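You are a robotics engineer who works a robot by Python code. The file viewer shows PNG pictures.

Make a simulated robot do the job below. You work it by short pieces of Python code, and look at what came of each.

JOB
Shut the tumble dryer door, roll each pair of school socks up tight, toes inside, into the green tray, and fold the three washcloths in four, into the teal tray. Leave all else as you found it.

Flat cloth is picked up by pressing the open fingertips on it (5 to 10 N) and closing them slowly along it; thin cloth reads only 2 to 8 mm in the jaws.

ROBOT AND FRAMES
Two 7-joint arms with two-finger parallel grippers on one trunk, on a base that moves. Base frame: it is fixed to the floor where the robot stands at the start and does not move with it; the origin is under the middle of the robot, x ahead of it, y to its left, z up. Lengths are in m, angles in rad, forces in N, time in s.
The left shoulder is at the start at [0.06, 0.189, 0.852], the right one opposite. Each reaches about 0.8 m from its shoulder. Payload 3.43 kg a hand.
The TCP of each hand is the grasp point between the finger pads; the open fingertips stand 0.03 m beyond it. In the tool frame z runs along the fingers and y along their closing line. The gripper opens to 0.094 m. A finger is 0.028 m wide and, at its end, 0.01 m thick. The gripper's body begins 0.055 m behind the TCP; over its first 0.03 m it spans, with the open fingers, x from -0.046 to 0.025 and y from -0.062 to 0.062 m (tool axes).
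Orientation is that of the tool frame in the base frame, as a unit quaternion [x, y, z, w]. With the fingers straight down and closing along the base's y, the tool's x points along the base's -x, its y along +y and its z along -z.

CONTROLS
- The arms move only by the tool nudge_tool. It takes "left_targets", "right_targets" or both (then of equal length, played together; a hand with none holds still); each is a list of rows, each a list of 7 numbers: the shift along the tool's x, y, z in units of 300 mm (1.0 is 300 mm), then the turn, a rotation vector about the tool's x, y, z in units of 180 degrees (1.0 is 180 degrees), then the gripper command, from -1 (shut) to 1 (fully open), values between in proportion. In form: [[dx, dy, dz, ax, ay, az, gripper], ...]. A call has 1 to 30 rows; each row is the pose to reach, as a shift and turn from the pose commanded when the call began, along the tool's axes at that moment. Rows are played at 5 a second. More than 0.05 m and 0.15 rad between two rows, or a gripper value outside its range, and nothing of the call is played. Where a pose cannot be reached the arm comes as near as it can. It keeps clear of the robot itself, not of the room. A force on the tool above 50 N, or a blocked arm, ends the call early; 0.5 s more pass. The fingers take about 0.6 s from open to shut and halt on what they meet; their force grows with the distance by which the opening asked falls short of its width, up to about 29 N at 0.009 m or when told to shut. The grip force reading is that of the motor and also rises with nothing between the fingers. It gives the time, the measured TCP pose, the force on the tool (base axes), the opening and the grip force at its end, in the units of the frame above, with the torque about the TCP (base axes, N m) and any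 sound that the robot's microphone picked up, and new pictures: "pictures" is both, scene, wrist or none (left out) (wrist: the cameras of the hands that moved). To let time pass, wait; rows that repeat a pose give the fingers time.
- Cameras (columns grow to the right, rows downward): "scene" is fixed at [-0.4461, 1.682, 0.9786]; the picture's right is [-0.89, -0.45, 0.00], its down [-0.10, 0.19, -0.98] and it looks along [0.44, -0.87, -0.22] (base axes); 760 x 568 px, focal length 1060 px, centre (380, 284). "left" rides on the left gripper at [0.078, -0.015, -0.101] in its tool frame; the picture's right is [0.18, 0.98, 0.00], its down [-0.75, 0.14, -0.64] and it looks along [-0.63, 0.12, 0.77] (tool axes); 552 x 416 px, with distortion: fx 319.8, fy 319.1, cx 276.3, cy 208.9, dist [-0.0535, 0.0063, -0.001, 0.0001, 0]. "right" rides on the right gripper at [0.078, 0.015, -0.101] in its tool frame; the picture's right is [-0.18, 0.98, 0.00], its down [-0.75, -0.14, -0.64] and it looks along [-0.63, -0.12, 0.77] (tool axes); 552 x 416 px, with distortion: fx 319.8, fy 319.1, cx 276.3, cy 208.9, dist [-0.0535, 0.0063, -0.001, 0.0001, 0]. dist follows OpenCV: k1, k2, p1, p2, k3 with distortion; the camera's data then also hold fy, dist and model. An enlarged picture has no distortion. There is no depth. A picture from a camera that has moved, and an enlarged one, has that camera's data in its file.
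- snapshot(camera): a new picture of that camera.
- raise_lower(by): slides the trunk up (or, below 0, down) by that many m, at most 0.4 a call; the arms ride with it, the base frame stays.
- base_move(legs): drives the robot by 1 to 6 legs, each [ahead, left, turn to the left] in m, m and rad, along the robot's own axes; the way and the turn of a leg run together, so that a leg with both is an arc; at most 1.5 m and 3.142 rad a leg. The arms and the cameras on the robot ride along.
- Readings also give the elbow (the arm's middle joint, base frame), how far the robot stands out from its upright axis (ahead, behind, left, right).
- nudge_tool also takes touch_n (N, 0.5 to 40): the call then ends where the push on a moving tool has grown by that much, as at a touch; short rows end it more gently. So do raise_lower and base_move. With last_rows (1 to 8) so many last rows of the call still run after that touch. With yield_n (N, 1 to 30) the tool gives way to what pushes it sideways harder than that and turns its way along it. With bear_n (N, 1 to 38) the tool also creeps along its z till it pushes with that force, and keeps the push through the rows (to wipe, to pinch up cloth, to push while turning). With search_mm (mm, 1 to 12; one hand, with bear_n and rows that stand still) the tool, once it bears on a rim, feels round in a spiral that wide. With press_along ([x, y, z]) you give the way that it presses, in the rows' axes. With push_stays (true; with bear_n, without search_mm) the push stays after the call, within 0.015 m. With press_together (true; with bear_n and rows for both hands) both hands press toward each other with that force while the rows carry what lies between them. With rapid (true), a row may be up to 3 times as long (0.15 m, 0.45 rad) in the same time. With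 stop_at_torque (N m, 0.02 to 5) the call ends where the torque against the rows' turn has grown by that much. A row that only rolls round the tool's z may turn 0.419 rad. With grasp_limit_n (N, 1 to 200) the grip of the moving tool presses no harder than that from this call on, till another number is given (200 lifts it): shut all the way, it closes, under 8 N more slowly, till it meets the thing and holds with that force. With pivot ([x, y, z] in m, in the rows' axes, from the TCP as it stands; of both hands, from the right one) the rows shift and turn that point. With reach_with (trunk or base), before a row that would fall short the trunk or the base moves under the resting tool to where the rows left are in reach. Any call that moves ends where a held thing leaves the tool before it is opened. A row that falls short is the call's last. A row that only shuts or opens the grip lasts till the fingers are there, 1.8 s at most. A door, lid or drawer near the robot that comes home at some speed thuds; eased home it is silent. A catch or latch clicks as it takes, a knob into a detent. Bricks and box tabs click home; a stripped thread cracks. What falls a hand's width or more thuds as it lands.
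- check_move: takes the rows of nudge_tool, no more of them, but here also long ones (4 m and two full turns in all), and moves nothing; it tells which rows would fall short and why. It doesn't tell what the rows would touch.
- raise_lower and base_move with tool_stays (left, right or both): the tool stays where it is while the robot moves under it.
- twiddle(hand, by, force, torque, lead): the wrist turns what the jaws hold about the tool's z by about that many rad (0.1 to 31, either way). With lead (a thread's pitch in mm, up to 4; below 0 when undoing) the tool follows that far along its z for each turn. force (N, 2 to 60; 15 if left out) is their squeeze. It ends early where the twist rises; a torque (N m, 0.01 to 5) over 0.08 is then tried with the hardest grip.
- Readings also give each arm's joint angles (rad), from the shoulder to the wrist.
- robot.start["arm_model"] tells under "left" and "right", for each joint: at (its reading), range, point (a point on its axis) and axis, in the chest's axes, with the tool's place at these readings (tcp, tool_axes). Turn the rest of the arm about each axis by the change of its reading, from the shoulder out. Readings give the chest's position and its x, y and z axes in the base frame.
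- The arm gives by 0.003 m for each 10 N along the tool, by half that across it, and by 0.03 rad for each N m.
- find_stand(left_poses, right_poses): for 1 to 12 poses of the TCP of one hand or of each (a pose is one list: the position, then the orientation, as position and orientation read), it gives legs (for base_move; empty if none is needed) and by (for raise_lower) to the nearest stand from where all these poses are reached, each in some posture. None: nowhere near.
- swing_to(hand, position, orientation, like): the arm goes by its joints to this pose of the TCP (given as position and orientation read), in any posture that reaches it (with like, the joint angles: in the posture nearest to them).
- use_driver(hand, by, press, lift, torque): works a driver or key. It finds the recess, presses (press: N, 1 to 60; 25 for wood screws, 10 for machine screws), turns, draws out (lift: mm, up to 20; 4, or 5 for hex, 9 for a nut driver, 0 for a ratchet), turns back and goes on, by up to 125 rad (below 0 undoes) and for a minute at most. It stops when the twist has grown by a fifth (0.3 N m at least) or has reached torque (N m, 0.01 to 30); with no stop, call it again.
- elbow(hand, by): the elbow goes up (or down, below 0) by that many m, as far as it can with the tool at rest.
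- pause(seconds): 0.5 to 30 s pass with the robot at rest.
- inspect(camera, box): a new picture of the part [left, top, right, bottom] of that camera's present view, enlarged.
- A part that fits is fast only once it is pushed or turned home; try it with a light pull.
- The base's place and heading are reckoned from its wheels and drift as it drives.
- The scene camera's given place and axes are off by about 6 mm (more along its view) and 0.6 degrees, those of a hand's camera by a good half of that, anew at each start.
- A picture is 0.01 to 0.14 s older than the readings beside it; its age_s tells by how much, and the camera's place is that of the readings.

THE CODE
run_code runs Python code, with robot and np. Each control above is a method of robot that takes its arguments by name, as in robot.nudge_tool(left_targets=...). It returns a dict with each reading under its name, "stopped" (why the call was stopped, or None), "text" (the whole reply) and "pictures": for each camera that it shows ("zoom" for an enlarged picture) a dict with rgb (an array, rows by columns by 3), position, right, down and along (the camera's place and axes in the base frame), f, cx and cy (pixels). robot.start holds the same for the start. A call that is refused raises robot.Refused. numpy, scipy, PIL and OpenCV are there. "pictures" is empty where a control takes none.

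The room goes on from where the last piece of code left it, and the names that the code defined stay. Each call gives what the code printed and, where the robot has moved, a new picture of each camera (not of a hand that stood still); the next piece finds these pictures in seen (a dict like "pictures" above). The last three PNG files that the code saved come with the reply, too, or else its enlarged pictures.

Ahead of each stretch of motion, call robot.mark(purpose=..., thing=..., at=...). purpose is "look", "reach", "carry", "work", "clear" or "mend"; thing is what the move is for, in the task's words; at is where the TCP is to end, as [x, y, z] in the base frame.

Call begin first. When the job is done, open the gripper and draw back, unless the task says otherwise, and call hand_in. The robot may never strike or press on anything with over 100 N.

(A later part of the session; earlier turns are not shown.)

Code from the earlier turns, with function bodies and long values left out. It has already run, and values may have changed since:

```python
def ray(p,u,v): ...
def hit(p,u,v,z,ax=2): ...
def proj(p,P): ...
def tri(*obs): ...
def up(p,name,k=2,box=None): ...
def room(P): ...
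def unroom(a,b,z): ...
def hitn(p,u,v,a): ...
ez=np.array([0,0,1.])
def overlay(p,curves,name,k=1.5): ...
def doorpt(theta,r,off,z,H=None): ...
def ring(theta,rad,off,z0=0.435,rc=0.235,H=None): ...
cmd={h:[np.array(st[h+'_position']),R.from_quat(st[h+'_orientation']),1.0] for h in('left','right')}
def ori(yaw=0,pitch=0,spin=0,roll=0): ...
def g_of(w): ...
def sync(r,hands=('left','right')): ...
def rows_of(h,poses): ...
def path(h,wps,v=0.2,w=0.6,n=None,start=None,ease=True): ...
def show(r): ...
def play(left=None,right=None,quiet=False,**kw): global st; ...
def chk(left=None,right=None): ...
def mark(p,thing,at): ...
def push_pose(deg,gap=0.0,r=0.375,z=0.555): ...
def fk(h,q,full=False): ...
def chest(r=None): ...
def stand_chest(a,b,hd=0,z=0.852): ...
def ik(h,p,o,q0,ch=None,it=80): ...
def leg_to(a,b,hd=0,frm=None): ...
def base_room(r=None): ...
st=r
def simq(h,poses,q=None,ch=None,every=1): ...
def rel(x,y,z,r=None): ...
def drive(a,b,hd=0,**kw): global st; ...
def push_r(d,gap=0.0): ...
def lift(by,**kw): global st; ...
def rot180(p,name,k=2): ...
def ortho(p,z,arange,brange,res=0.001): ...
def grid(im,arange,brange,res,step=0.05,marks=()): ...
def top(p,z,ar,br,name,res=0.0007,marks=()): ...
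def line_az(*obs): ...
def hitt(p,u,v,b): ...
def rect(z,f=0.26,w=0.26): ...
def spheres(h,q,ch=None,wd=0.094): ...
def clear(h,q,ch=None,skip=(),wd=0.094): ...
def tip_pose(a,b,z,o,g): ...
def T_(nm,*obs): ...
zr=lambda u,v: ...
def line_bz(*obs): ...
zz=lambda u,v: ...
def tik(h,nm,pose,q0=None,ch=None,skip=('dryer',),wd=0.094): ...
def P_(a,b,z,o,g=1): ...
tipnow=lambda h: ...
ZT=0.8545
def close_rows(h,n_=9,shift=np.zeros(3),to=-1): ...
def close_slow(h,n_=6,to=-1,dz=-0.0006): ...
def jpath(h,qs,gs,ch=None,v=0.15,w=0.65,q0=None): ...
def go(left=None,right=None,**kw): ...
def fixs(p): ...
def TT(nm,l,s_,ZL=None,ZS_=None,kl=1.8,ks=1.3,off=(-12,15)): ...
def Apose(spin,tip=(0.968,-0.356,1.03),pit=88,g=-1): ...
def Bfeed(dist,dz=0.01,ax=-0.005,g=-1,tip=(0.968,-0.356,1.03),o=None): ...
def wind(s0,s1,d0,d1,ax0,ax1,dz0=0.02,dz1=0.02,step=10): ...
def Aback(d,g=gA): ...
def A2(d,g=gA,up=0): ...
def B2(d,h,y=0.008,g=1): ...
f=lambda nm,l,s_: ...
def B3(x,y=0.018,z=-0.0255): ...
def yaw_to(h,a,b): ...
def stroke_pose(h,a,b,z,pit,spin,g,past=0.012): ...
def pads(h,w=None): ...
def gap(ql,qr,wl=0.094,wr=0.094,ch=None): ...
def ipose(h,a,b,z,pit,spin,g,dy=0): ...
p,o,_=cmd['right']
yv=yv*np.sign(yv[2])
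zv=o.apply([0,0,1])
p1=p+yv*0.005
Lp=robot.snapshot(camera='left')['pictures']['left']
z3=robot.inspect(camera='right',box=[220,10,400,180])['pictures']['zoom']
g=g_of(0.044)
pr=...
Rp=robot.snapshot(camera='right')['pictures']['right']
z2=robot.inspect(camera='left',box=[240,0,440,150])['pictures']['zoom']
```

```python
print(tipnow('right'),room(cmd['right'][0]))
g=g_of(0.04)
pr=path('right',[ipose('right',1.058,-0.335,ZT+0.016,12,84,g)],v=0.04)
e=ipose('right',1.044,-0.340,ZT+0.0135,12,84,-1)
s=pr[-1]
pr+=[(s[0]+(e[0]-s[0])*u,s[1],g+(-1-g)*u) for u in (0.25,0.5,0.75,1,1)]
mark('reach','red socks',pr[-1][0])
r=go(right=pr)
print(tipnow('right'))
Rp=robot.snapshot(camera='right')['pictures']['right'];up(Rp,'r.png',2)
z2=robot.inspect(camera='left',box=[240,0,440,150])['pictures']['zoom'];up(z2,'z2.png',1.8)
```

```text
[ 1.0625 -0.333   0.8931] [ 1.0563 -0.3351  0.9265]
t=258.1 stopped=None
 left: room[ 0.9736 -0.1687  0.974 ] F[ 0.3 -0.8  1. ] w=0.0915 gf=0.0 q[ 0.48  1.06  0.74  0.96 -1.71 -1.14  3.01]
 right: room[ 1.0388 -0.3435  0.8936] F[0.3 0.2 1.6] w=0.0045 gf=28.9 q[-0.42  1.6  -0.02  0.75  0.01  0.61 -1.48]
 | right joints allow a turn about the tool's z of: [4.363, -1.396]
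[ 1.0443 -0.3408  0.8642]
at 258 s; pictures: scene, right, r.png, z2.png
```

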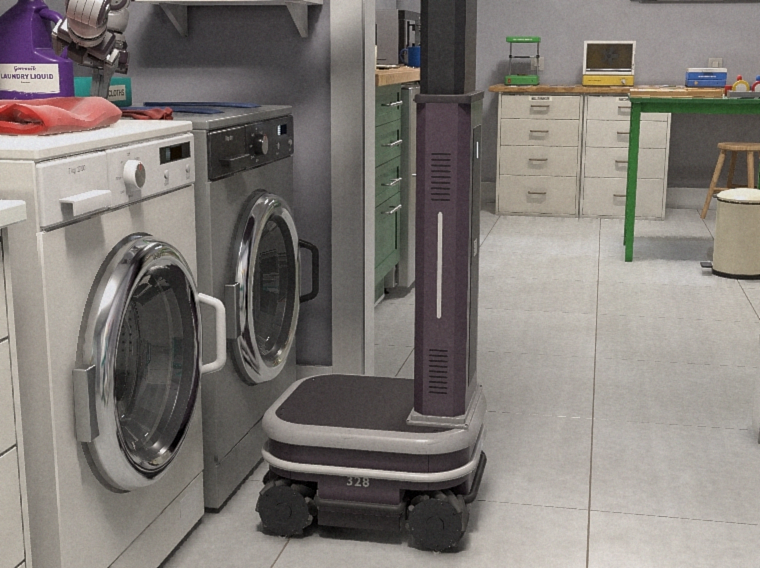

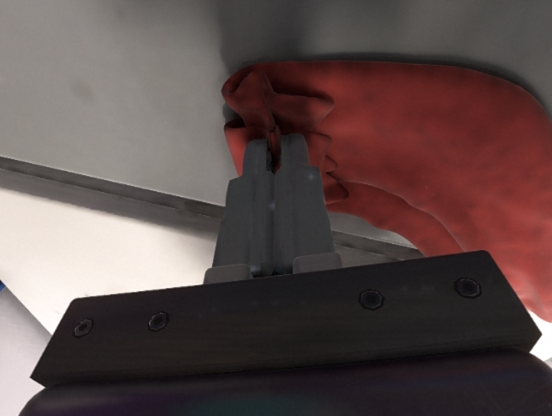

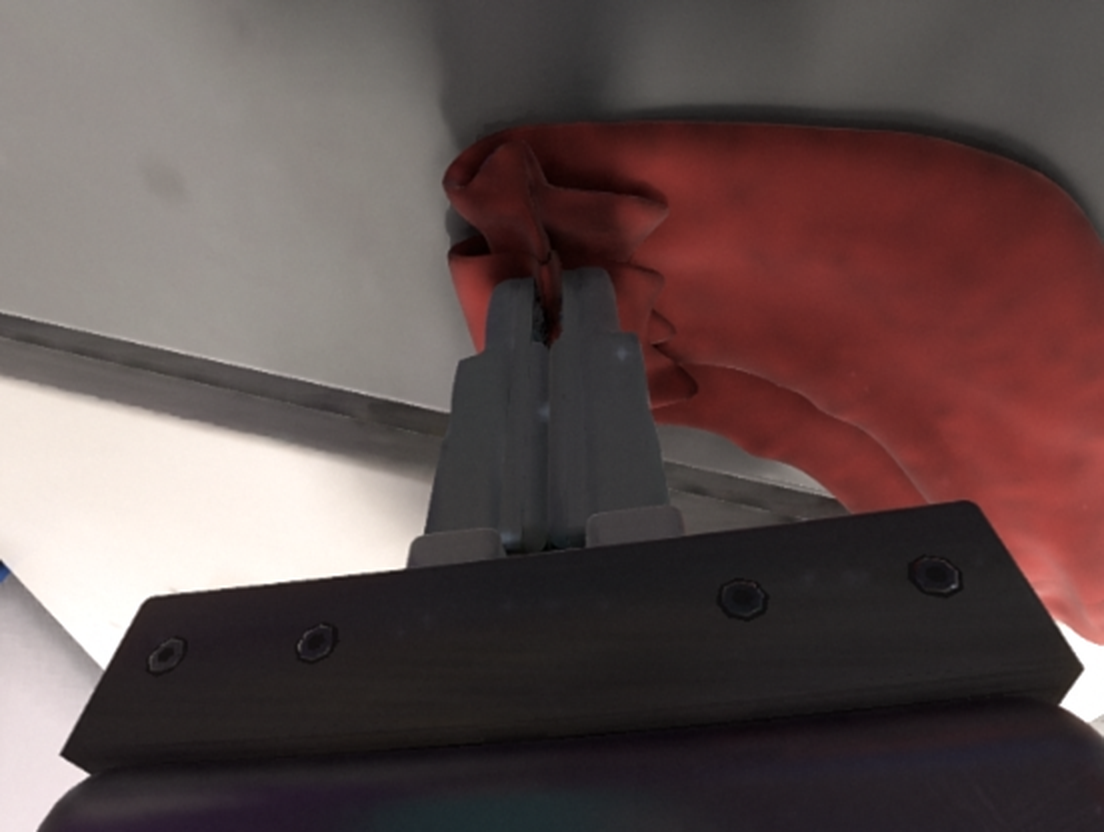

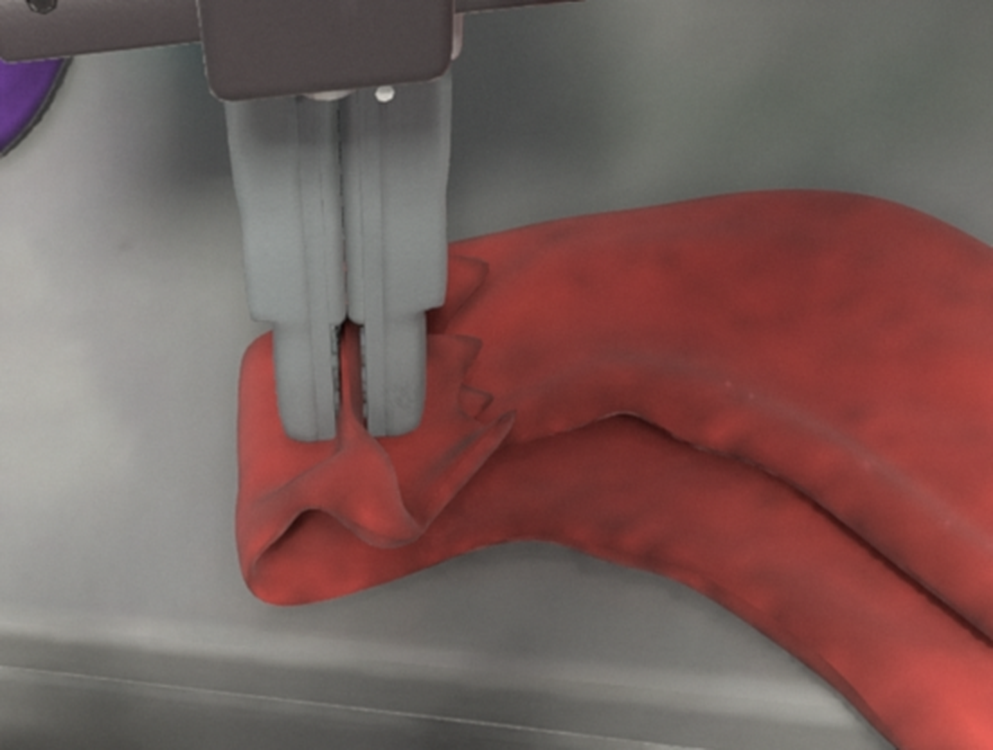

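```python
pr=path('right',[ipose('right',1.05,-0.338,ZT+0.043,24,84,-1),ipose('right',1.044,-0.340,ZT+0.044,42,84,-1)],v=0.05,w=0.5)
mark('work','red socks',pr[-1][0])
r=go(right=pr)
print(tipnow('right'))
Rp=robot.snapshot(camera='right')['pictures']['right'];up(Rp,'r.png',2)
z2=robot.inspect(camera='left',box=[240,0,440,150])['pictures']['zoom'];up(z2,'z2.png',1.8)
```

```text
t=260.7 stopped=None
 left: room[ 0.9744 -0.1683  0.9735] F[ 0.2 -0.8  0.8] w=0.0915 gf=0.1 q[ 0.48  1.03  0.74  0.98 -1.71 -1.14  3.02]
 right: room[ 1.0267 -0.3486  0.9172] F[-1.   0.  -0.7] w=0.0042 gf=28.7 q[-0.42  0.91  1.24  0.34 -0.1  -0.08 -1.36]
 | right joints allow a turn about the tool's z of: [4.363, -4.363]
[ 1.0447 -0.3403  0.8948]
at 263 s; pictures: scene, right, r.png, z2.png
```

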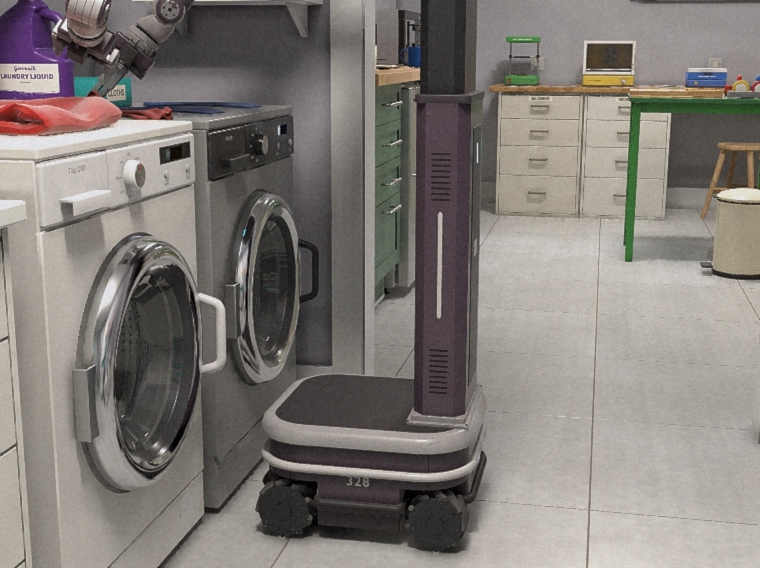

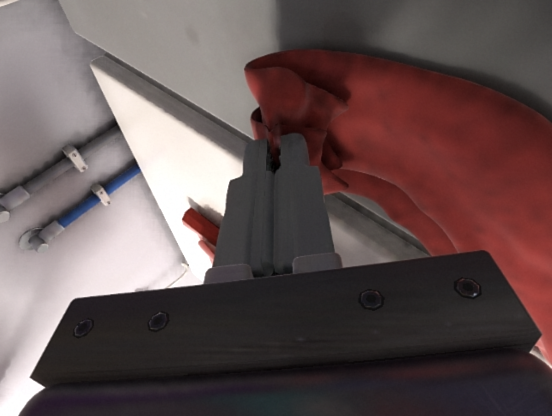

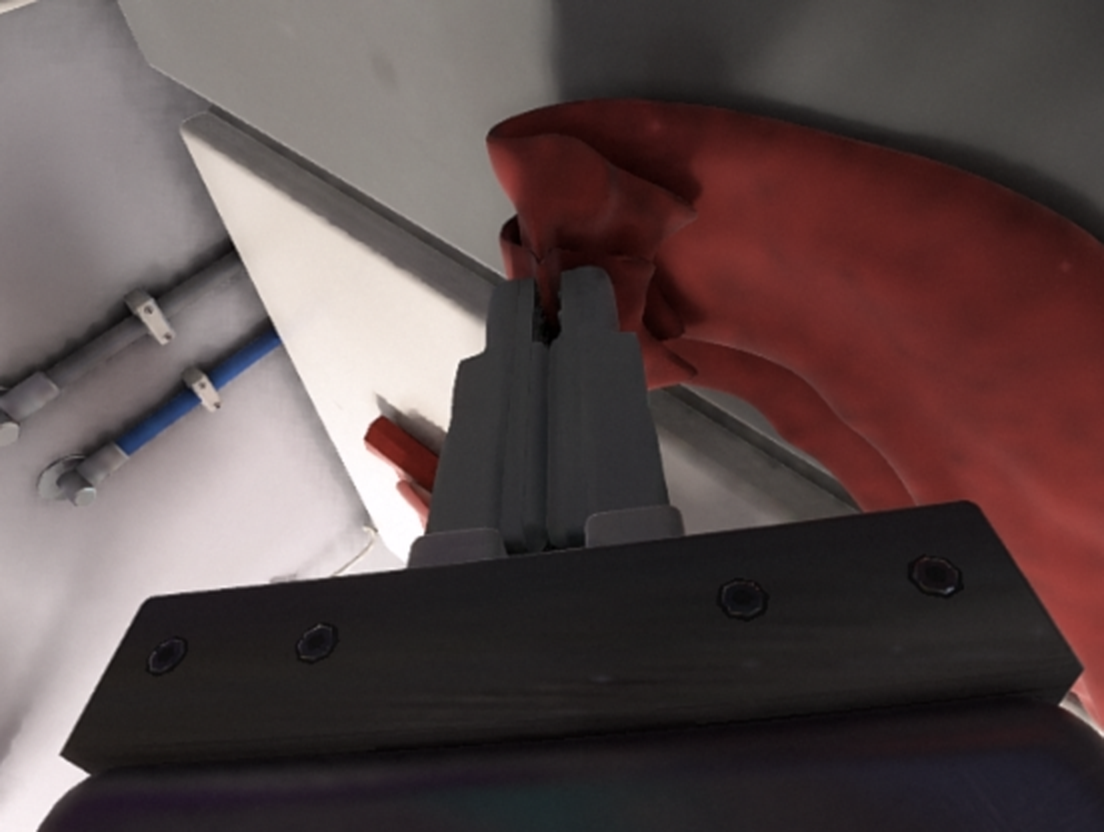

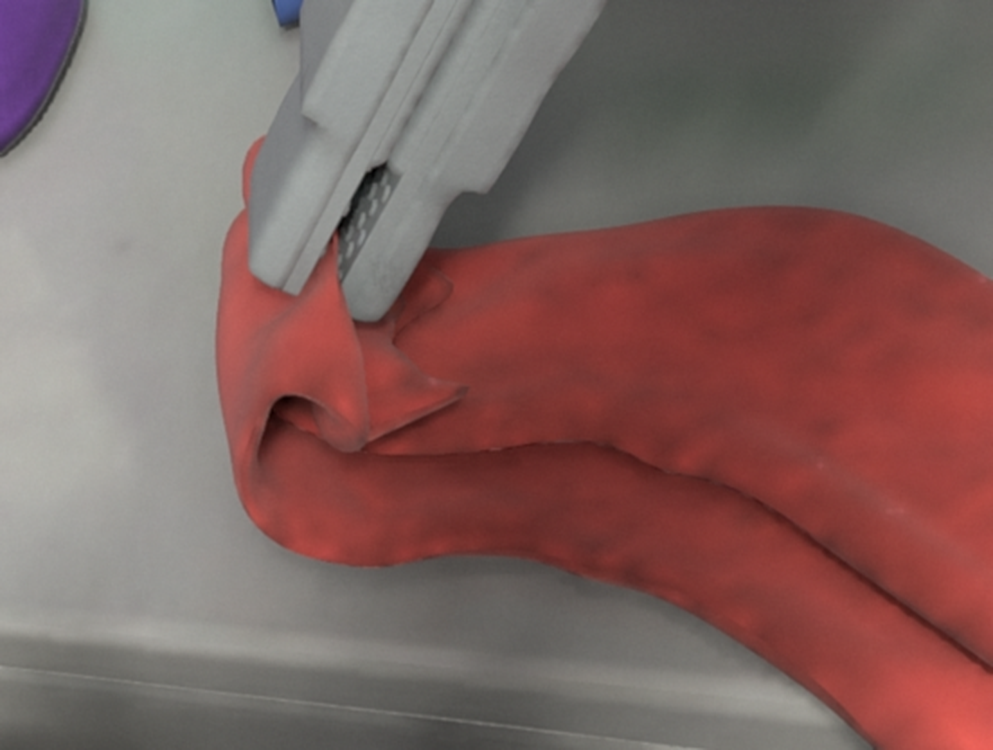

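```python
z3=robot.inspect(camera='right',box=[230,35,400,205])['pictures']['zoom'];up(z3,'z3.png',1.8)
T_('left prong',(z2,467/1.8,388/1.8),(Rp,696/2,373/2))
T_('right prong top sock',(z2,452/1.8,288/1.8),(Rp,695/2,210/2))
T_('far loop right',(z2,258/1.8,138/1.8),(Rp,488/2,137/2))
T_('fingertip',(z2,378/1.8,320/1.8),(Rp,600/2,268/2))
z1=robot.inspect(camera='scene',box=[70,70,170,125])['pictures']['zoom'];up(z1,'z1.png',1.4)
```

```text
left prong [ 1.0119 -0.3225  0.8728] [0.0009 0.0009]
right prong top sock [ 1.0281 -0.3578  0.8603] [0.0015 0.0015]
far loop right [ 1.0676 -0.3712  0.885 ] [0.0024 0.0024]
fingertip [ 1.0393 -0.3405  0.8724] [0.0058 0.0058]
at 267 s; pictures: z3.png, z1.png
```

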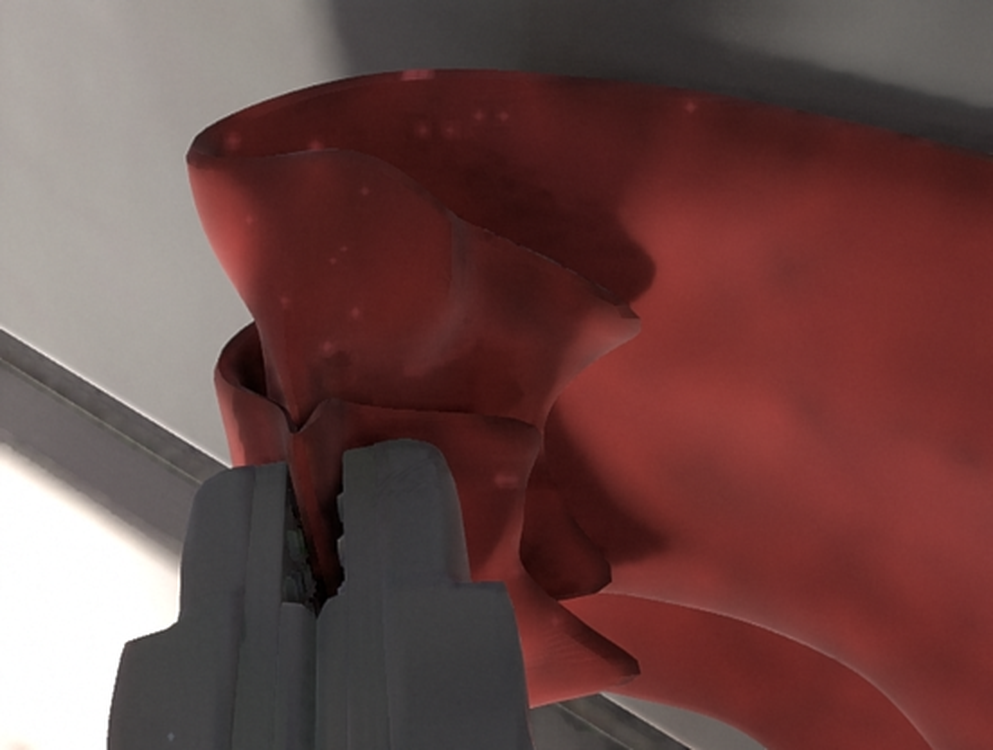

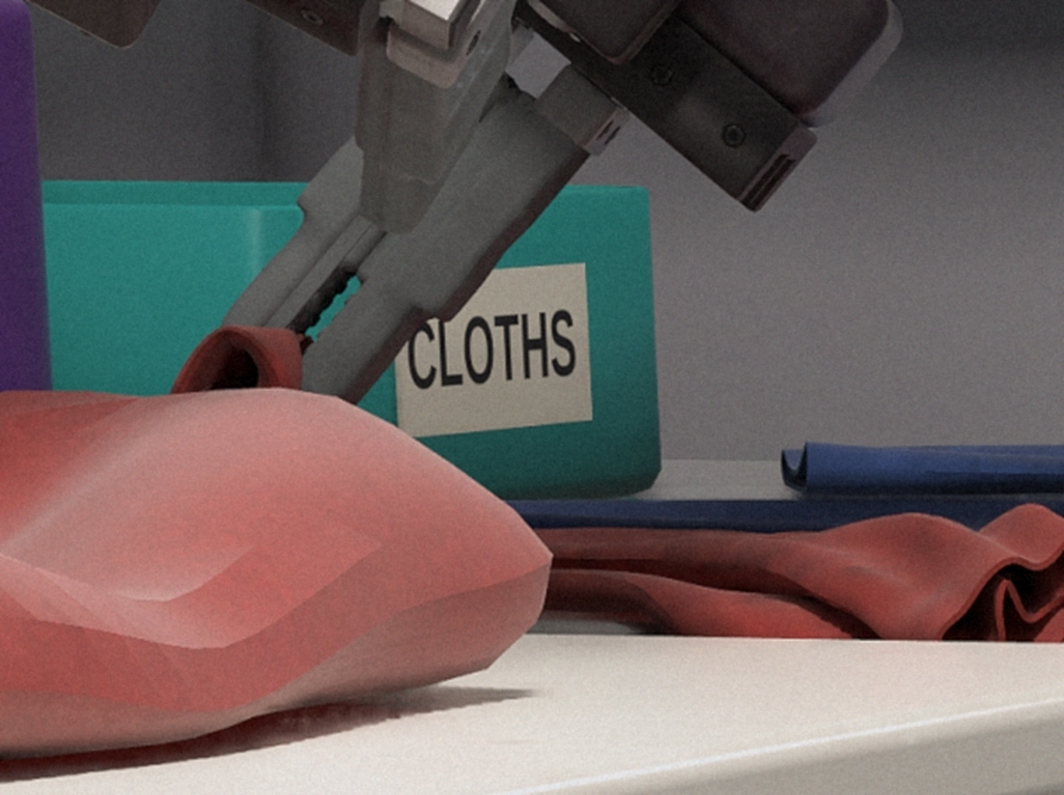

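```python
pr=path('right',[ipose('right',1.042,-0.341,ZT+0.052,58,86,-1),ipose('right',1.038,-0.342,ZT+0.053,73,88,-1)],v=0.05,w=0.5)
q=simq('right',pr,every=2);print(clear('right',q,None,(),0.005),gap(st['left_joint angles'],q))
r=go(right=pr)
print(tipnow('right'))
Rp=robot.snapshot(camera='right')['pictures']['right'];up(Rp,'r.png',2)
z2=robot.inspect(camera='left',box=[240,0,440,150])['pictures']['zoom'];up(z2,'z2.png',1.8)
z1=robot.inspect(camera='scene',box=[70,60,210,130])['pictures']['zoom'];up(z1,'z1.png',1.4)
```

```text
0 [-0.42  0.89  1.32  0.29 -0.   -0.15 -1.47] 0.0001
2 [-0.42  0.9   1.41  0.26  0.   -0.39 -1.49] 0.0
4 [-0.42  1.    1.45  0.19  0.   -0.65 -1.52] 0.0
6 [-0.42  1.13  1.42  0.13 -0.   -0.81 -1.53] 0.0
{'dryer': (0.024, 'body')} (0.138, 'fing', 'body')
t=268.5 stopped=None
 left: room[ 0.9734 -0.1688  0.9741] F[ 0.2 -0.5  0.9] w=0.0915 gf=0.1 q[ 0.48  1.03  0.74  0.98 -1.71 -1.14  3.01]
 right: room[ 1.012  -0.3537  0.9129] F[-2.  -0.2 -0.8] w=0.0042 gf=28.9 q[-0.42  1.13  1.34  0.25 -0.01 -0.86 -1.52]
 | right joints allow a turn about the tool's z of: [4.538, -1.396]
[ 1.038  -0.3417  0.904 ]
at 269 s; pictures: scene, right, r.png, z2.png, z1.png
```

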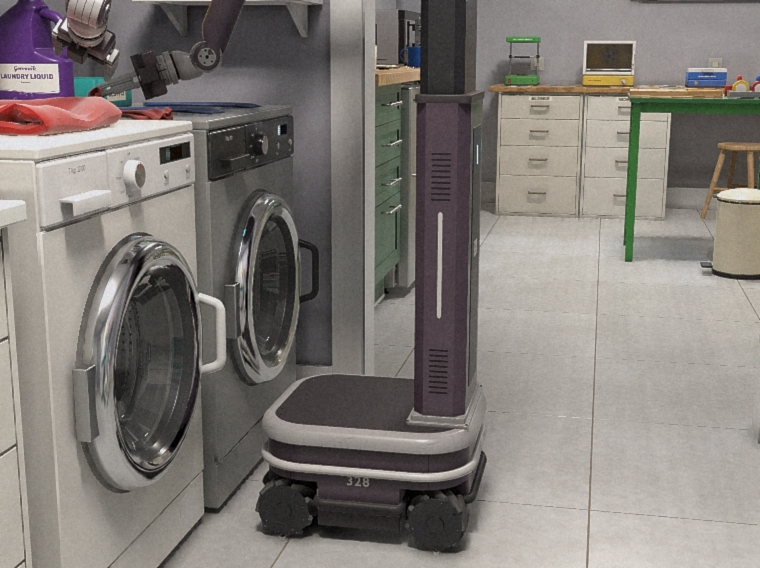

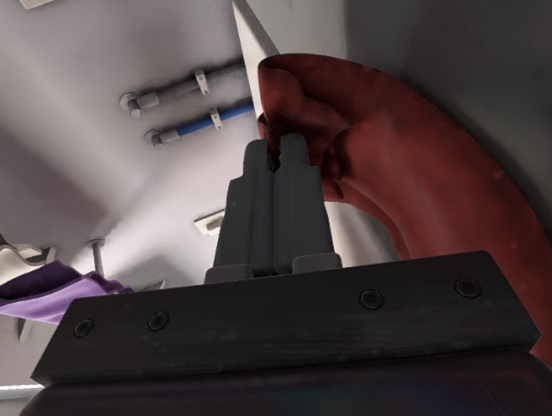

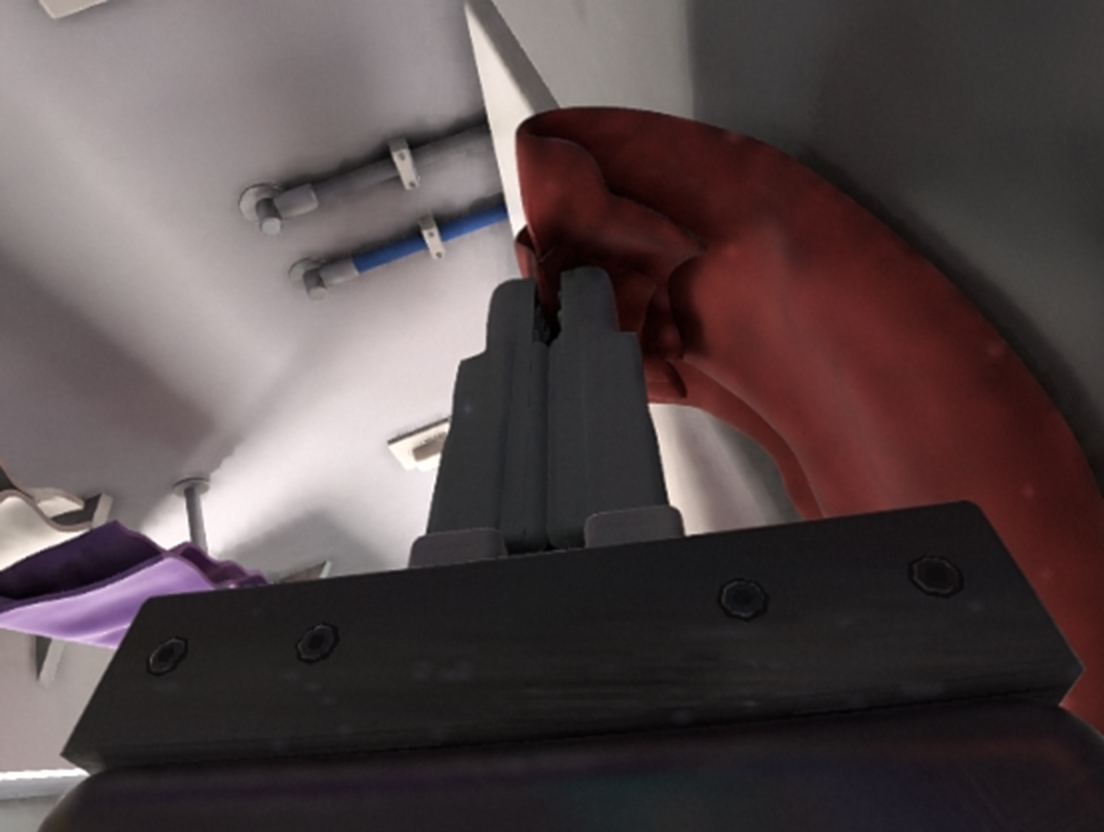

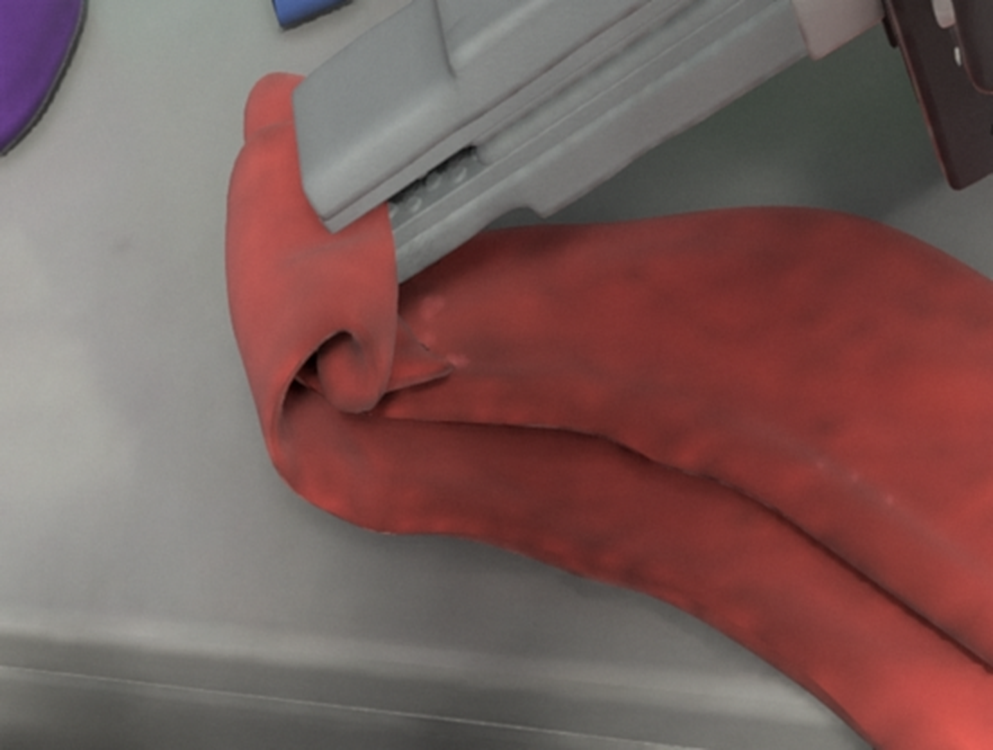

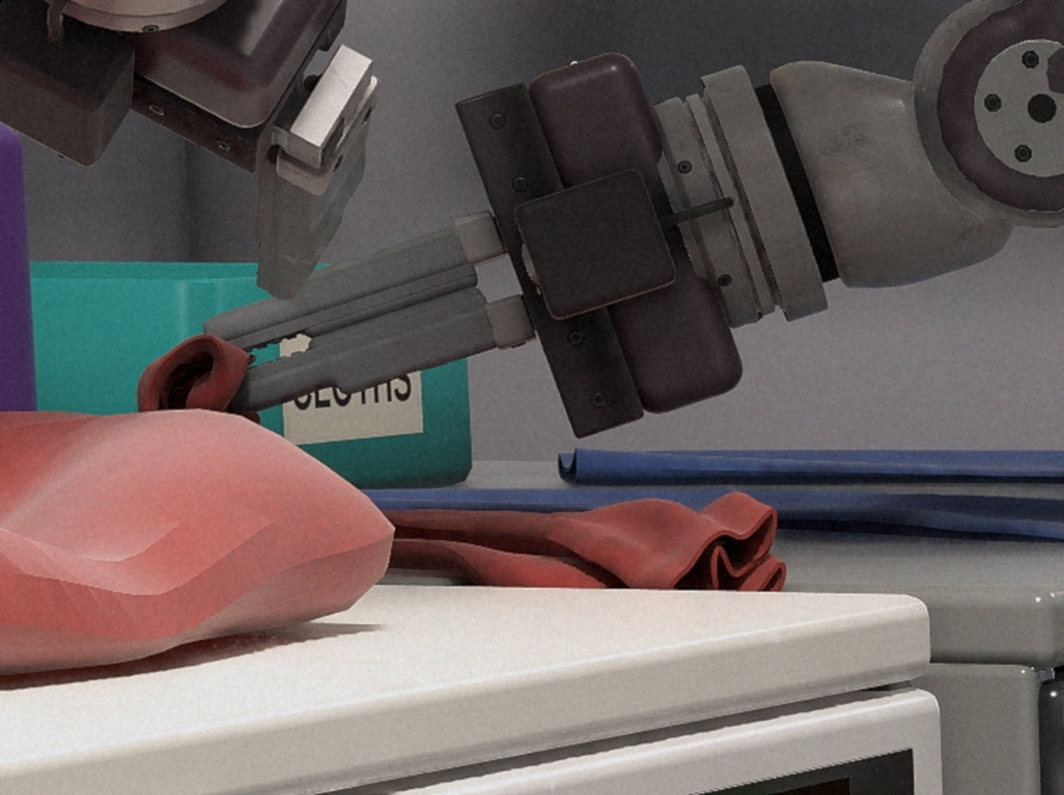

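```python
pr=path('right',[ipose('right',1.016,-0.346,ZT+0.047,70,89,-1,-6),ipose('right',0.999,-0.348,ZT+0.033,60,90,-1,-14)],v=0.04,w=0.4)
q=simq('right',pr,every=2);print(clear('right',q,None,(),0.005),gap(st['left_joint angles'],q))
mark('work','red socks',pr[-1][0])
r=go(right=pr)
print(tipnow('right'))
Rp=robot.snapshot(camera='right')['pictures']['right'];up(Rp,'r.png',2)
z2=robot.inspect(camera='left',box=[260,0,460,150])['pictures']['zoom'];up(z2,'z2.png',1.8)
z1=robot.inspect(camera='scene',box=[70,60,210,130])['pictures']['zoom'];up(z1,'z1.png',1.4)
```

```text
0 [-0.44  1.1   1.37  0.26  0.04 -0.86 -1.56] 0.0
2 [-0.48  1.05  1.41  0.29  0.17 -0.86 -1.61] 0.0
4 [-0.55  0.98  1.43  0.35  0.36 -0.78 -1.7 ] 0.0
6 [-0.59  0.94  1.41  0.41  0.53 -0.71 -1.79] 0.0
{'dryer': (0.028, 'fing')} (0.118, 'fing', 'body')
t=270.4 stopped=None
 left: room[ 0.9734 -0.1688  0.974 ] F[ 0.1 -0.4  0.8] w=0.0915 gf=0.0 q[ 0.48  1.03  0.74  0.98 -1.71 -1.14  3.02]
 right: room[ 0.9734 -0.3532  0.8992] F[-2.   0.1 -0.7] w=0.0042 gf=29.2 q[-0.58  0.95  1.4   0.42  0.5  -0.71 -1.76]
 | right joints allow a turn about the tool's z of: [4.887, -1.222]
[ 0.9987 -0.3478  0.884 ]
at 271 s; pictures: scene, right, r.png, z2.png, z1.png
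```

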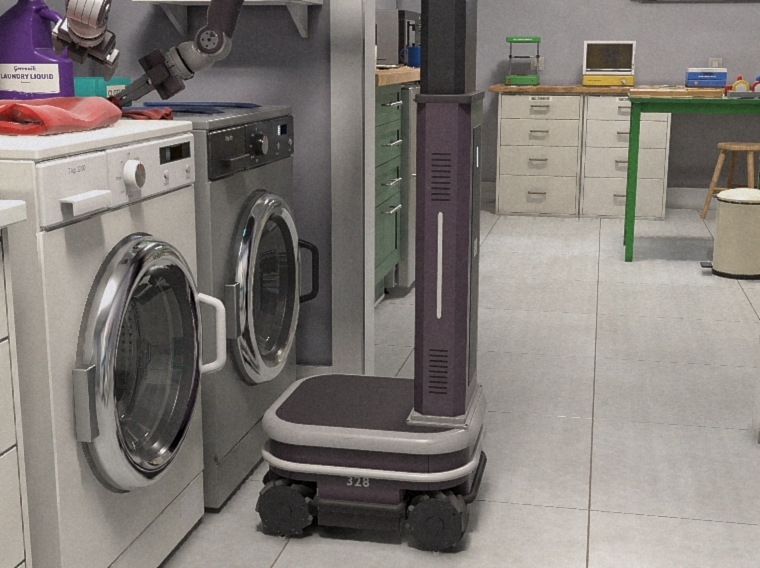

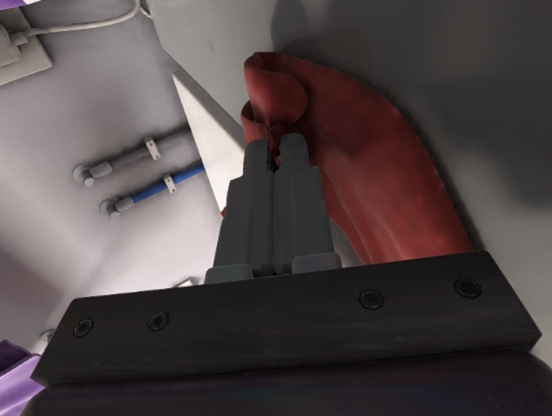

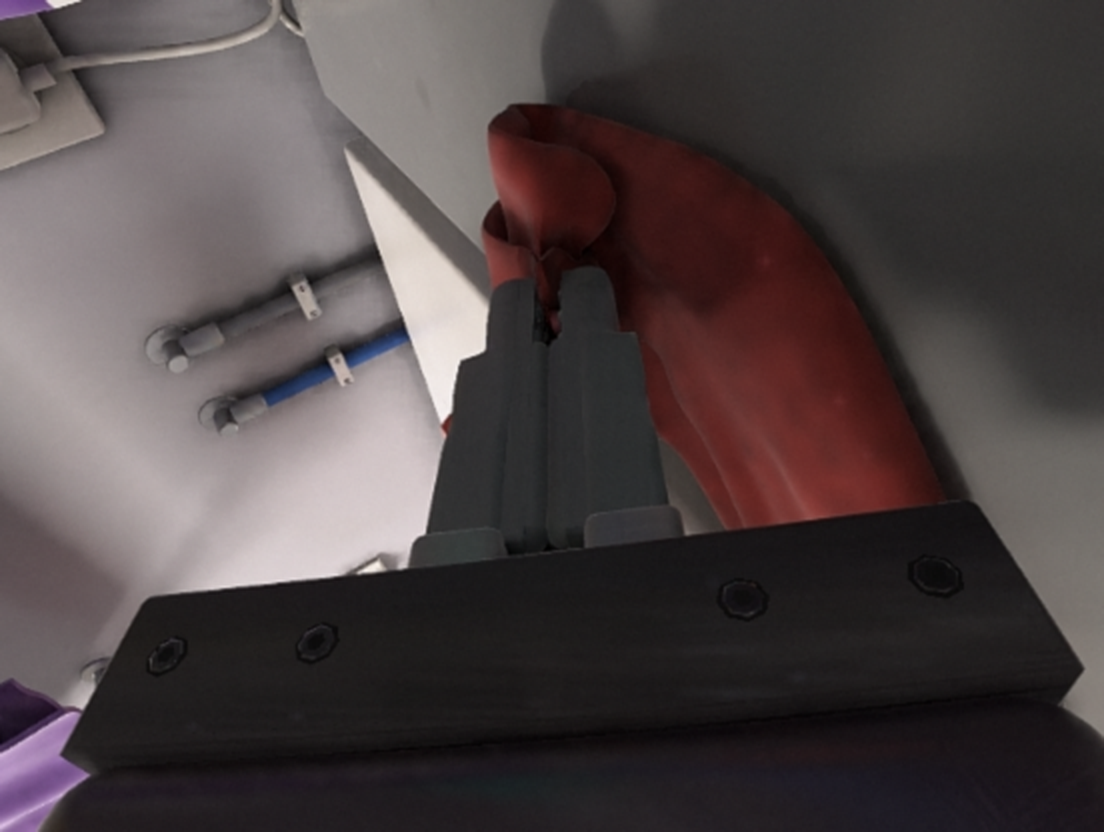

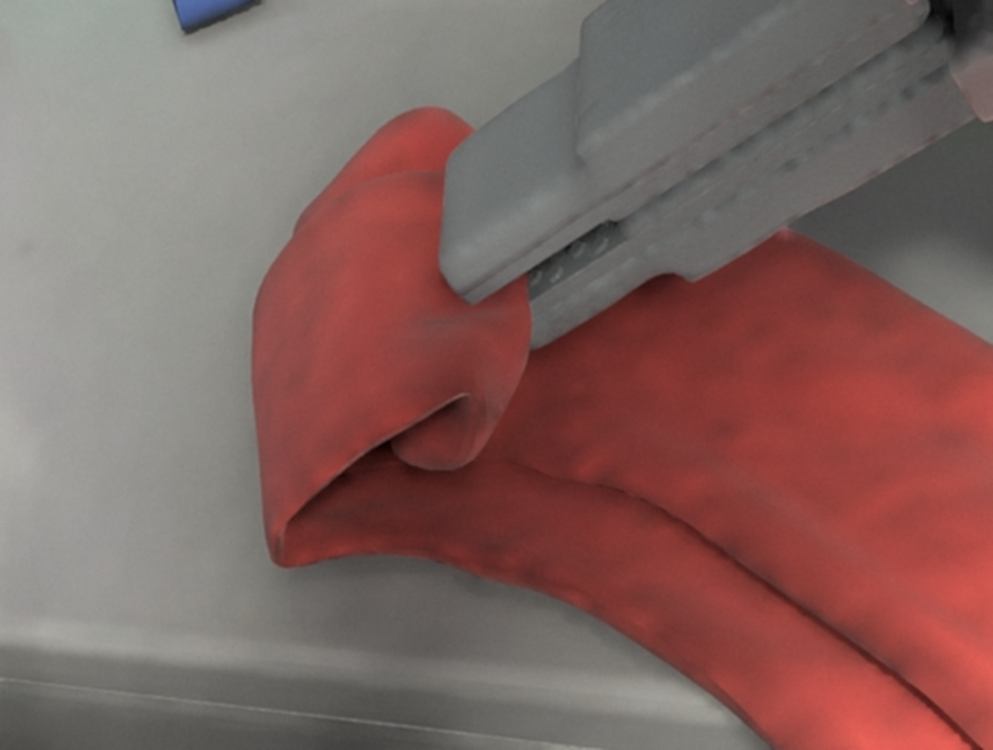

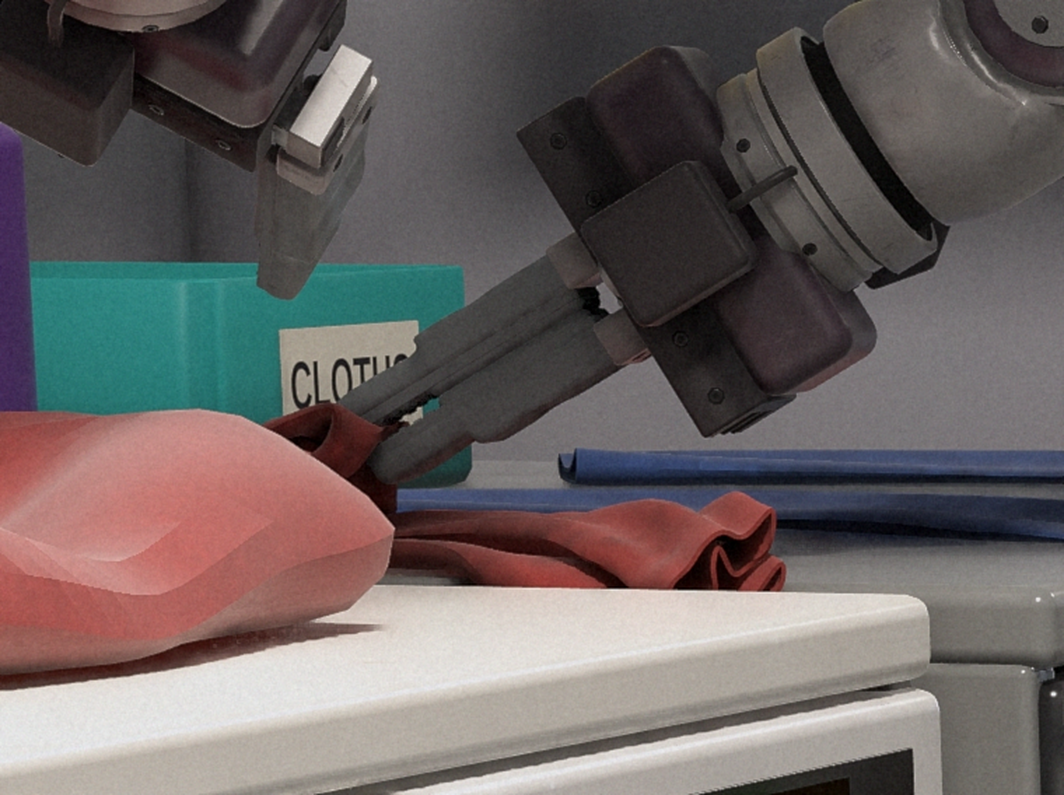

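```python
pr=path('right',[ipose('right',0.991,-0.348,ZT+0.025,55,90,-1,-18)],v=0.03,w=0.4)
p,o,_=pr[-1];yv=o.apply([0,1,0]);yv=yv*np.sign(yv[2]);zv=o.apply([0,0,1]);hv=zv*[1,1,0];hv/=np.linalg.norm(hv)
p1=p+yv*0.003
pr+=[(p+yv*0.002,o,g_of(0.012)),(p1,o,g_of(0.018)),(p1,o,g_of(0.018))]
pr+=path('right',[(p1-hv*0.022+ez*0.002,o,g_of(0.018)),(p1-hv*0.04+ez*0.025,o,g_of(0.024))],v=0.05,start=pr[-1])
mark('clear','red socks',pr[-1][0])
r=go(right=pr)
print(tipnow('right'))
Rp=robot.snapshot(camera='right')['pictures']['right'];up(Rp,'r.png',2)
z2=robot.inspect(camera='left',box=[260,0,460,150])['pictures']['zoom'];up(z2,'z2.png',1.8)
z1=robot.inspect(camera='scene',box=[70,60,210,130])['pictures']['zoom'];up(z1,'z1.png',1.4)
```

```text
t=273.2 stopped=None
 left: room[ 0.9733 -0.1687  0.974 ] F[ 0.2 -0.5  0.9] w=0.0915 gf=0.0 q[ 0.48  1.03  0.74  0.98 -1.71 -1.14  3.02]
 right: room[ 0.9281 -0.3572  0.9212] F[-1.9  0.1 -0.9] w=0.0243 gf=0.1 q[-0.67  0.69  1.51  0.64  0.68 -0.7  -1.8 ]
 | right joints allow a turn about the tool's z of: [4.887, -1.396]
[ 0.9523 -0.3536  0.9039]
at 273 s; pictures: scene, right, r.png, z2.png, z1.png
```

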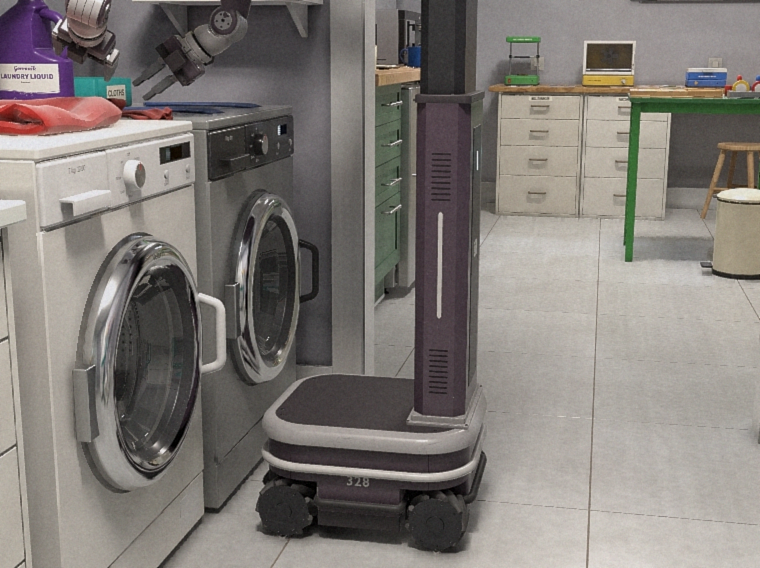

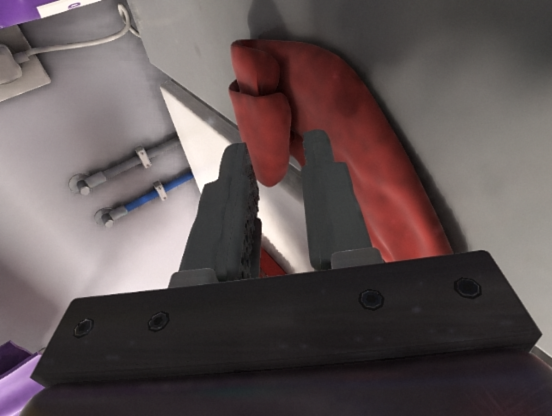

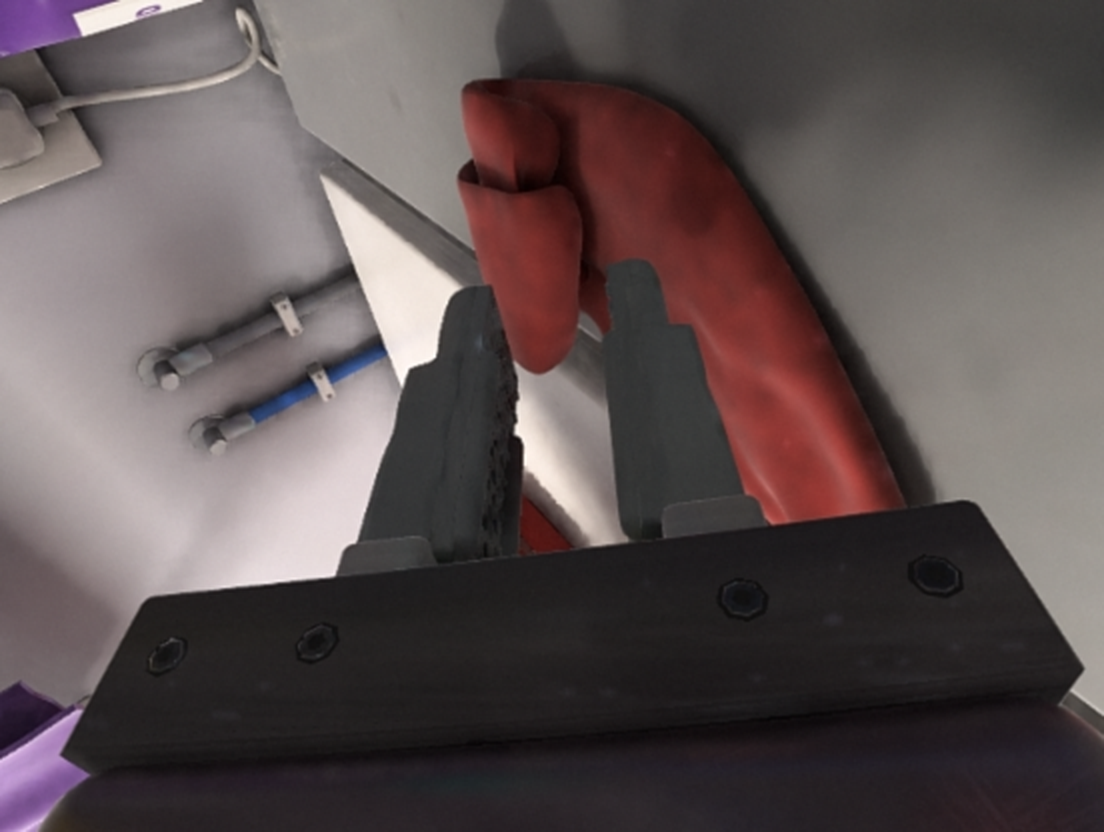

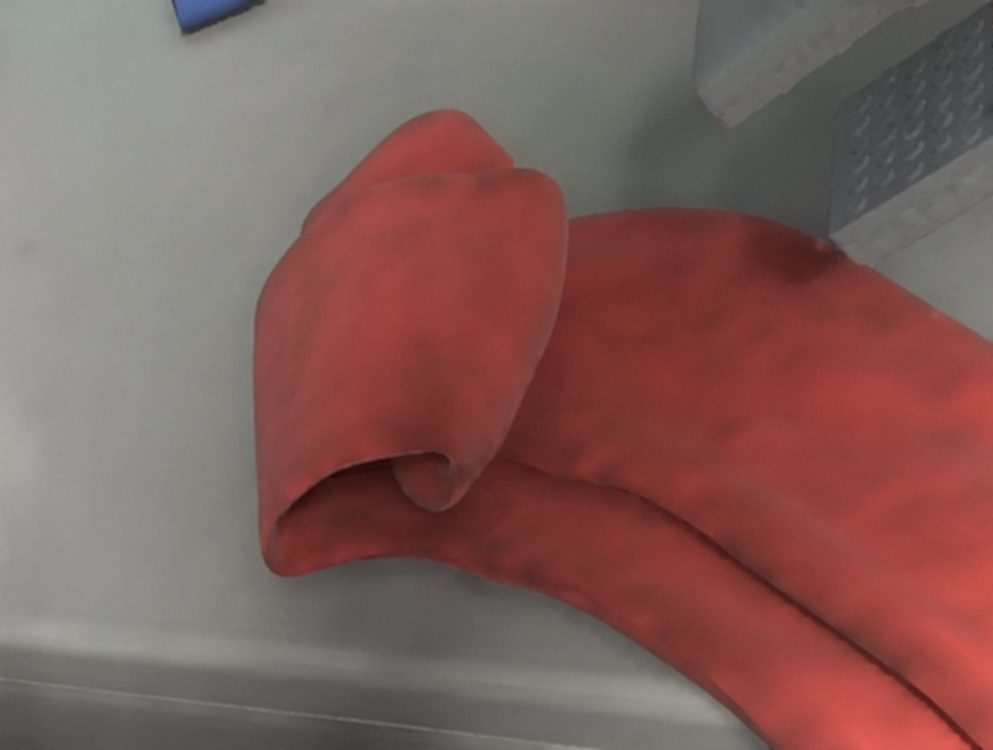

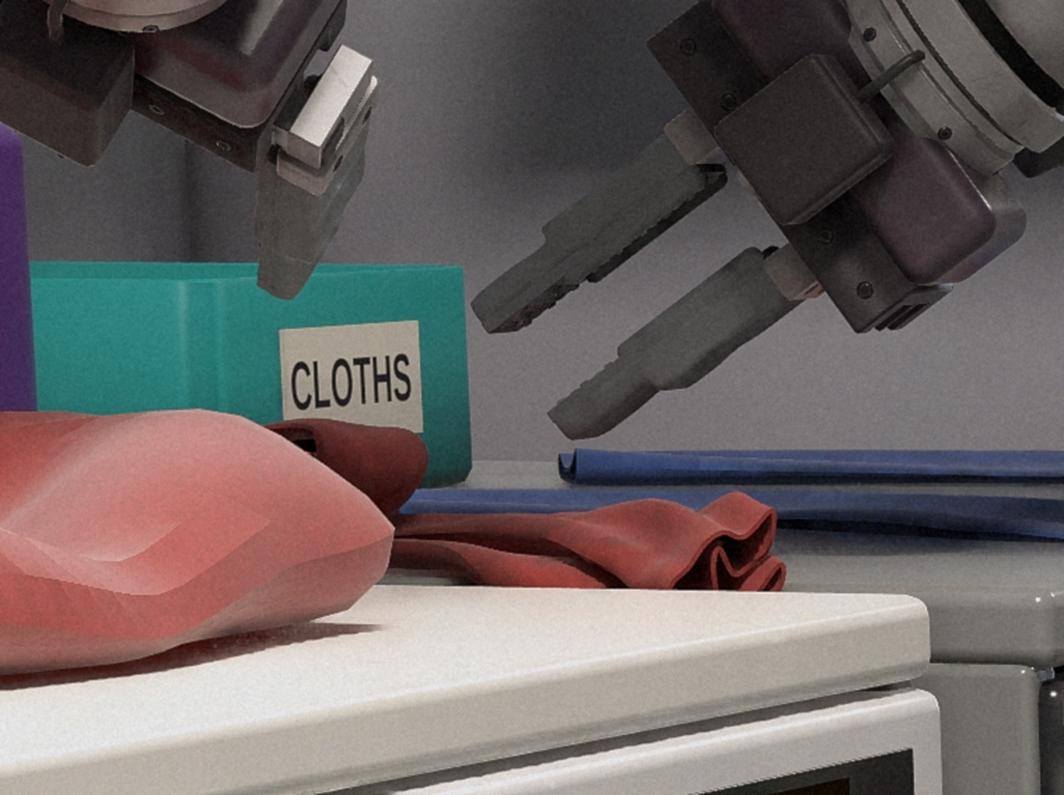

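```python
Lp=robot.snapshot(camera='left')['pictures']['left']
top(Lp,0.864,(0.83,1.1),(-0.43,-0.22),'t.png',res=0.0003)
top(Lp,0.882,(0.83,1.1),(-0.43,-0.22),'t2.png',res=0.0003)
print(yaw_to('left',1.015,-0.33))
qq=np.array([0.25,1.4,0.1,0.9,0,0.7,1.2])
for pit in (-8,-4,0,4): tik('left',pit,ipose('left',1.015,-0.33,ZT+0.014,pit,-68,0),qq)
tik('left','73',ipose('left',1.0,-0.33,ZT+0.06,73,-90,0,-6),np.array([-0.25,1.1,1.3,0.3,0,-0.8,1.5]),skip=())
tik('left','rel',ipose('left',0.955,-0.32,ZT+0.03,56,-90,0,-12),np.array([-0.25,1.1,1.3,0.3,0,-0.8,1.5]),skip=())
qr=tik('right','wait',P_(0.93,-0.49,0.985,ori(70,38,10)),np.array([0,0.6,1.0,1.2,-1.5,-0.8,0.5]))
```

```text
-13.685589544747364
-8 [-0.24  1.66 -0.21  0.85 -0.    0.96 -1.18] 0.0089 {}
-4 [-0.24  1.52  0.04  0.77 -0.    0.89 -1.18] 0.0002 {}
0 [-0.24  1.42  0.1   0.89 -0.    0.72 -1.18] 0.0001 {}
4 [-0.24  1.35  0.15  1.   -0.    0.58 -1.18] 0.0001 {}
73 [-0.17  0.89  1.66  0.34 -0.2  -1.02 -1.52] 0.0 {'dryer': (0.006, 'fing'), 'washer': (0.045, 'body')}
rel [-0.11  0.68  1.65  0.63  2.74  0.81  1.66] 0.0001 {'dryer': (-0.01, 'fing'), 'washer': (0.032, 'fing')}
wait [ 0.07  0.6   0.95  1.22 -1.78 -0.65  0.44] 0.0001 {}
at 273 s; pictures: t.png, t2.png
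```

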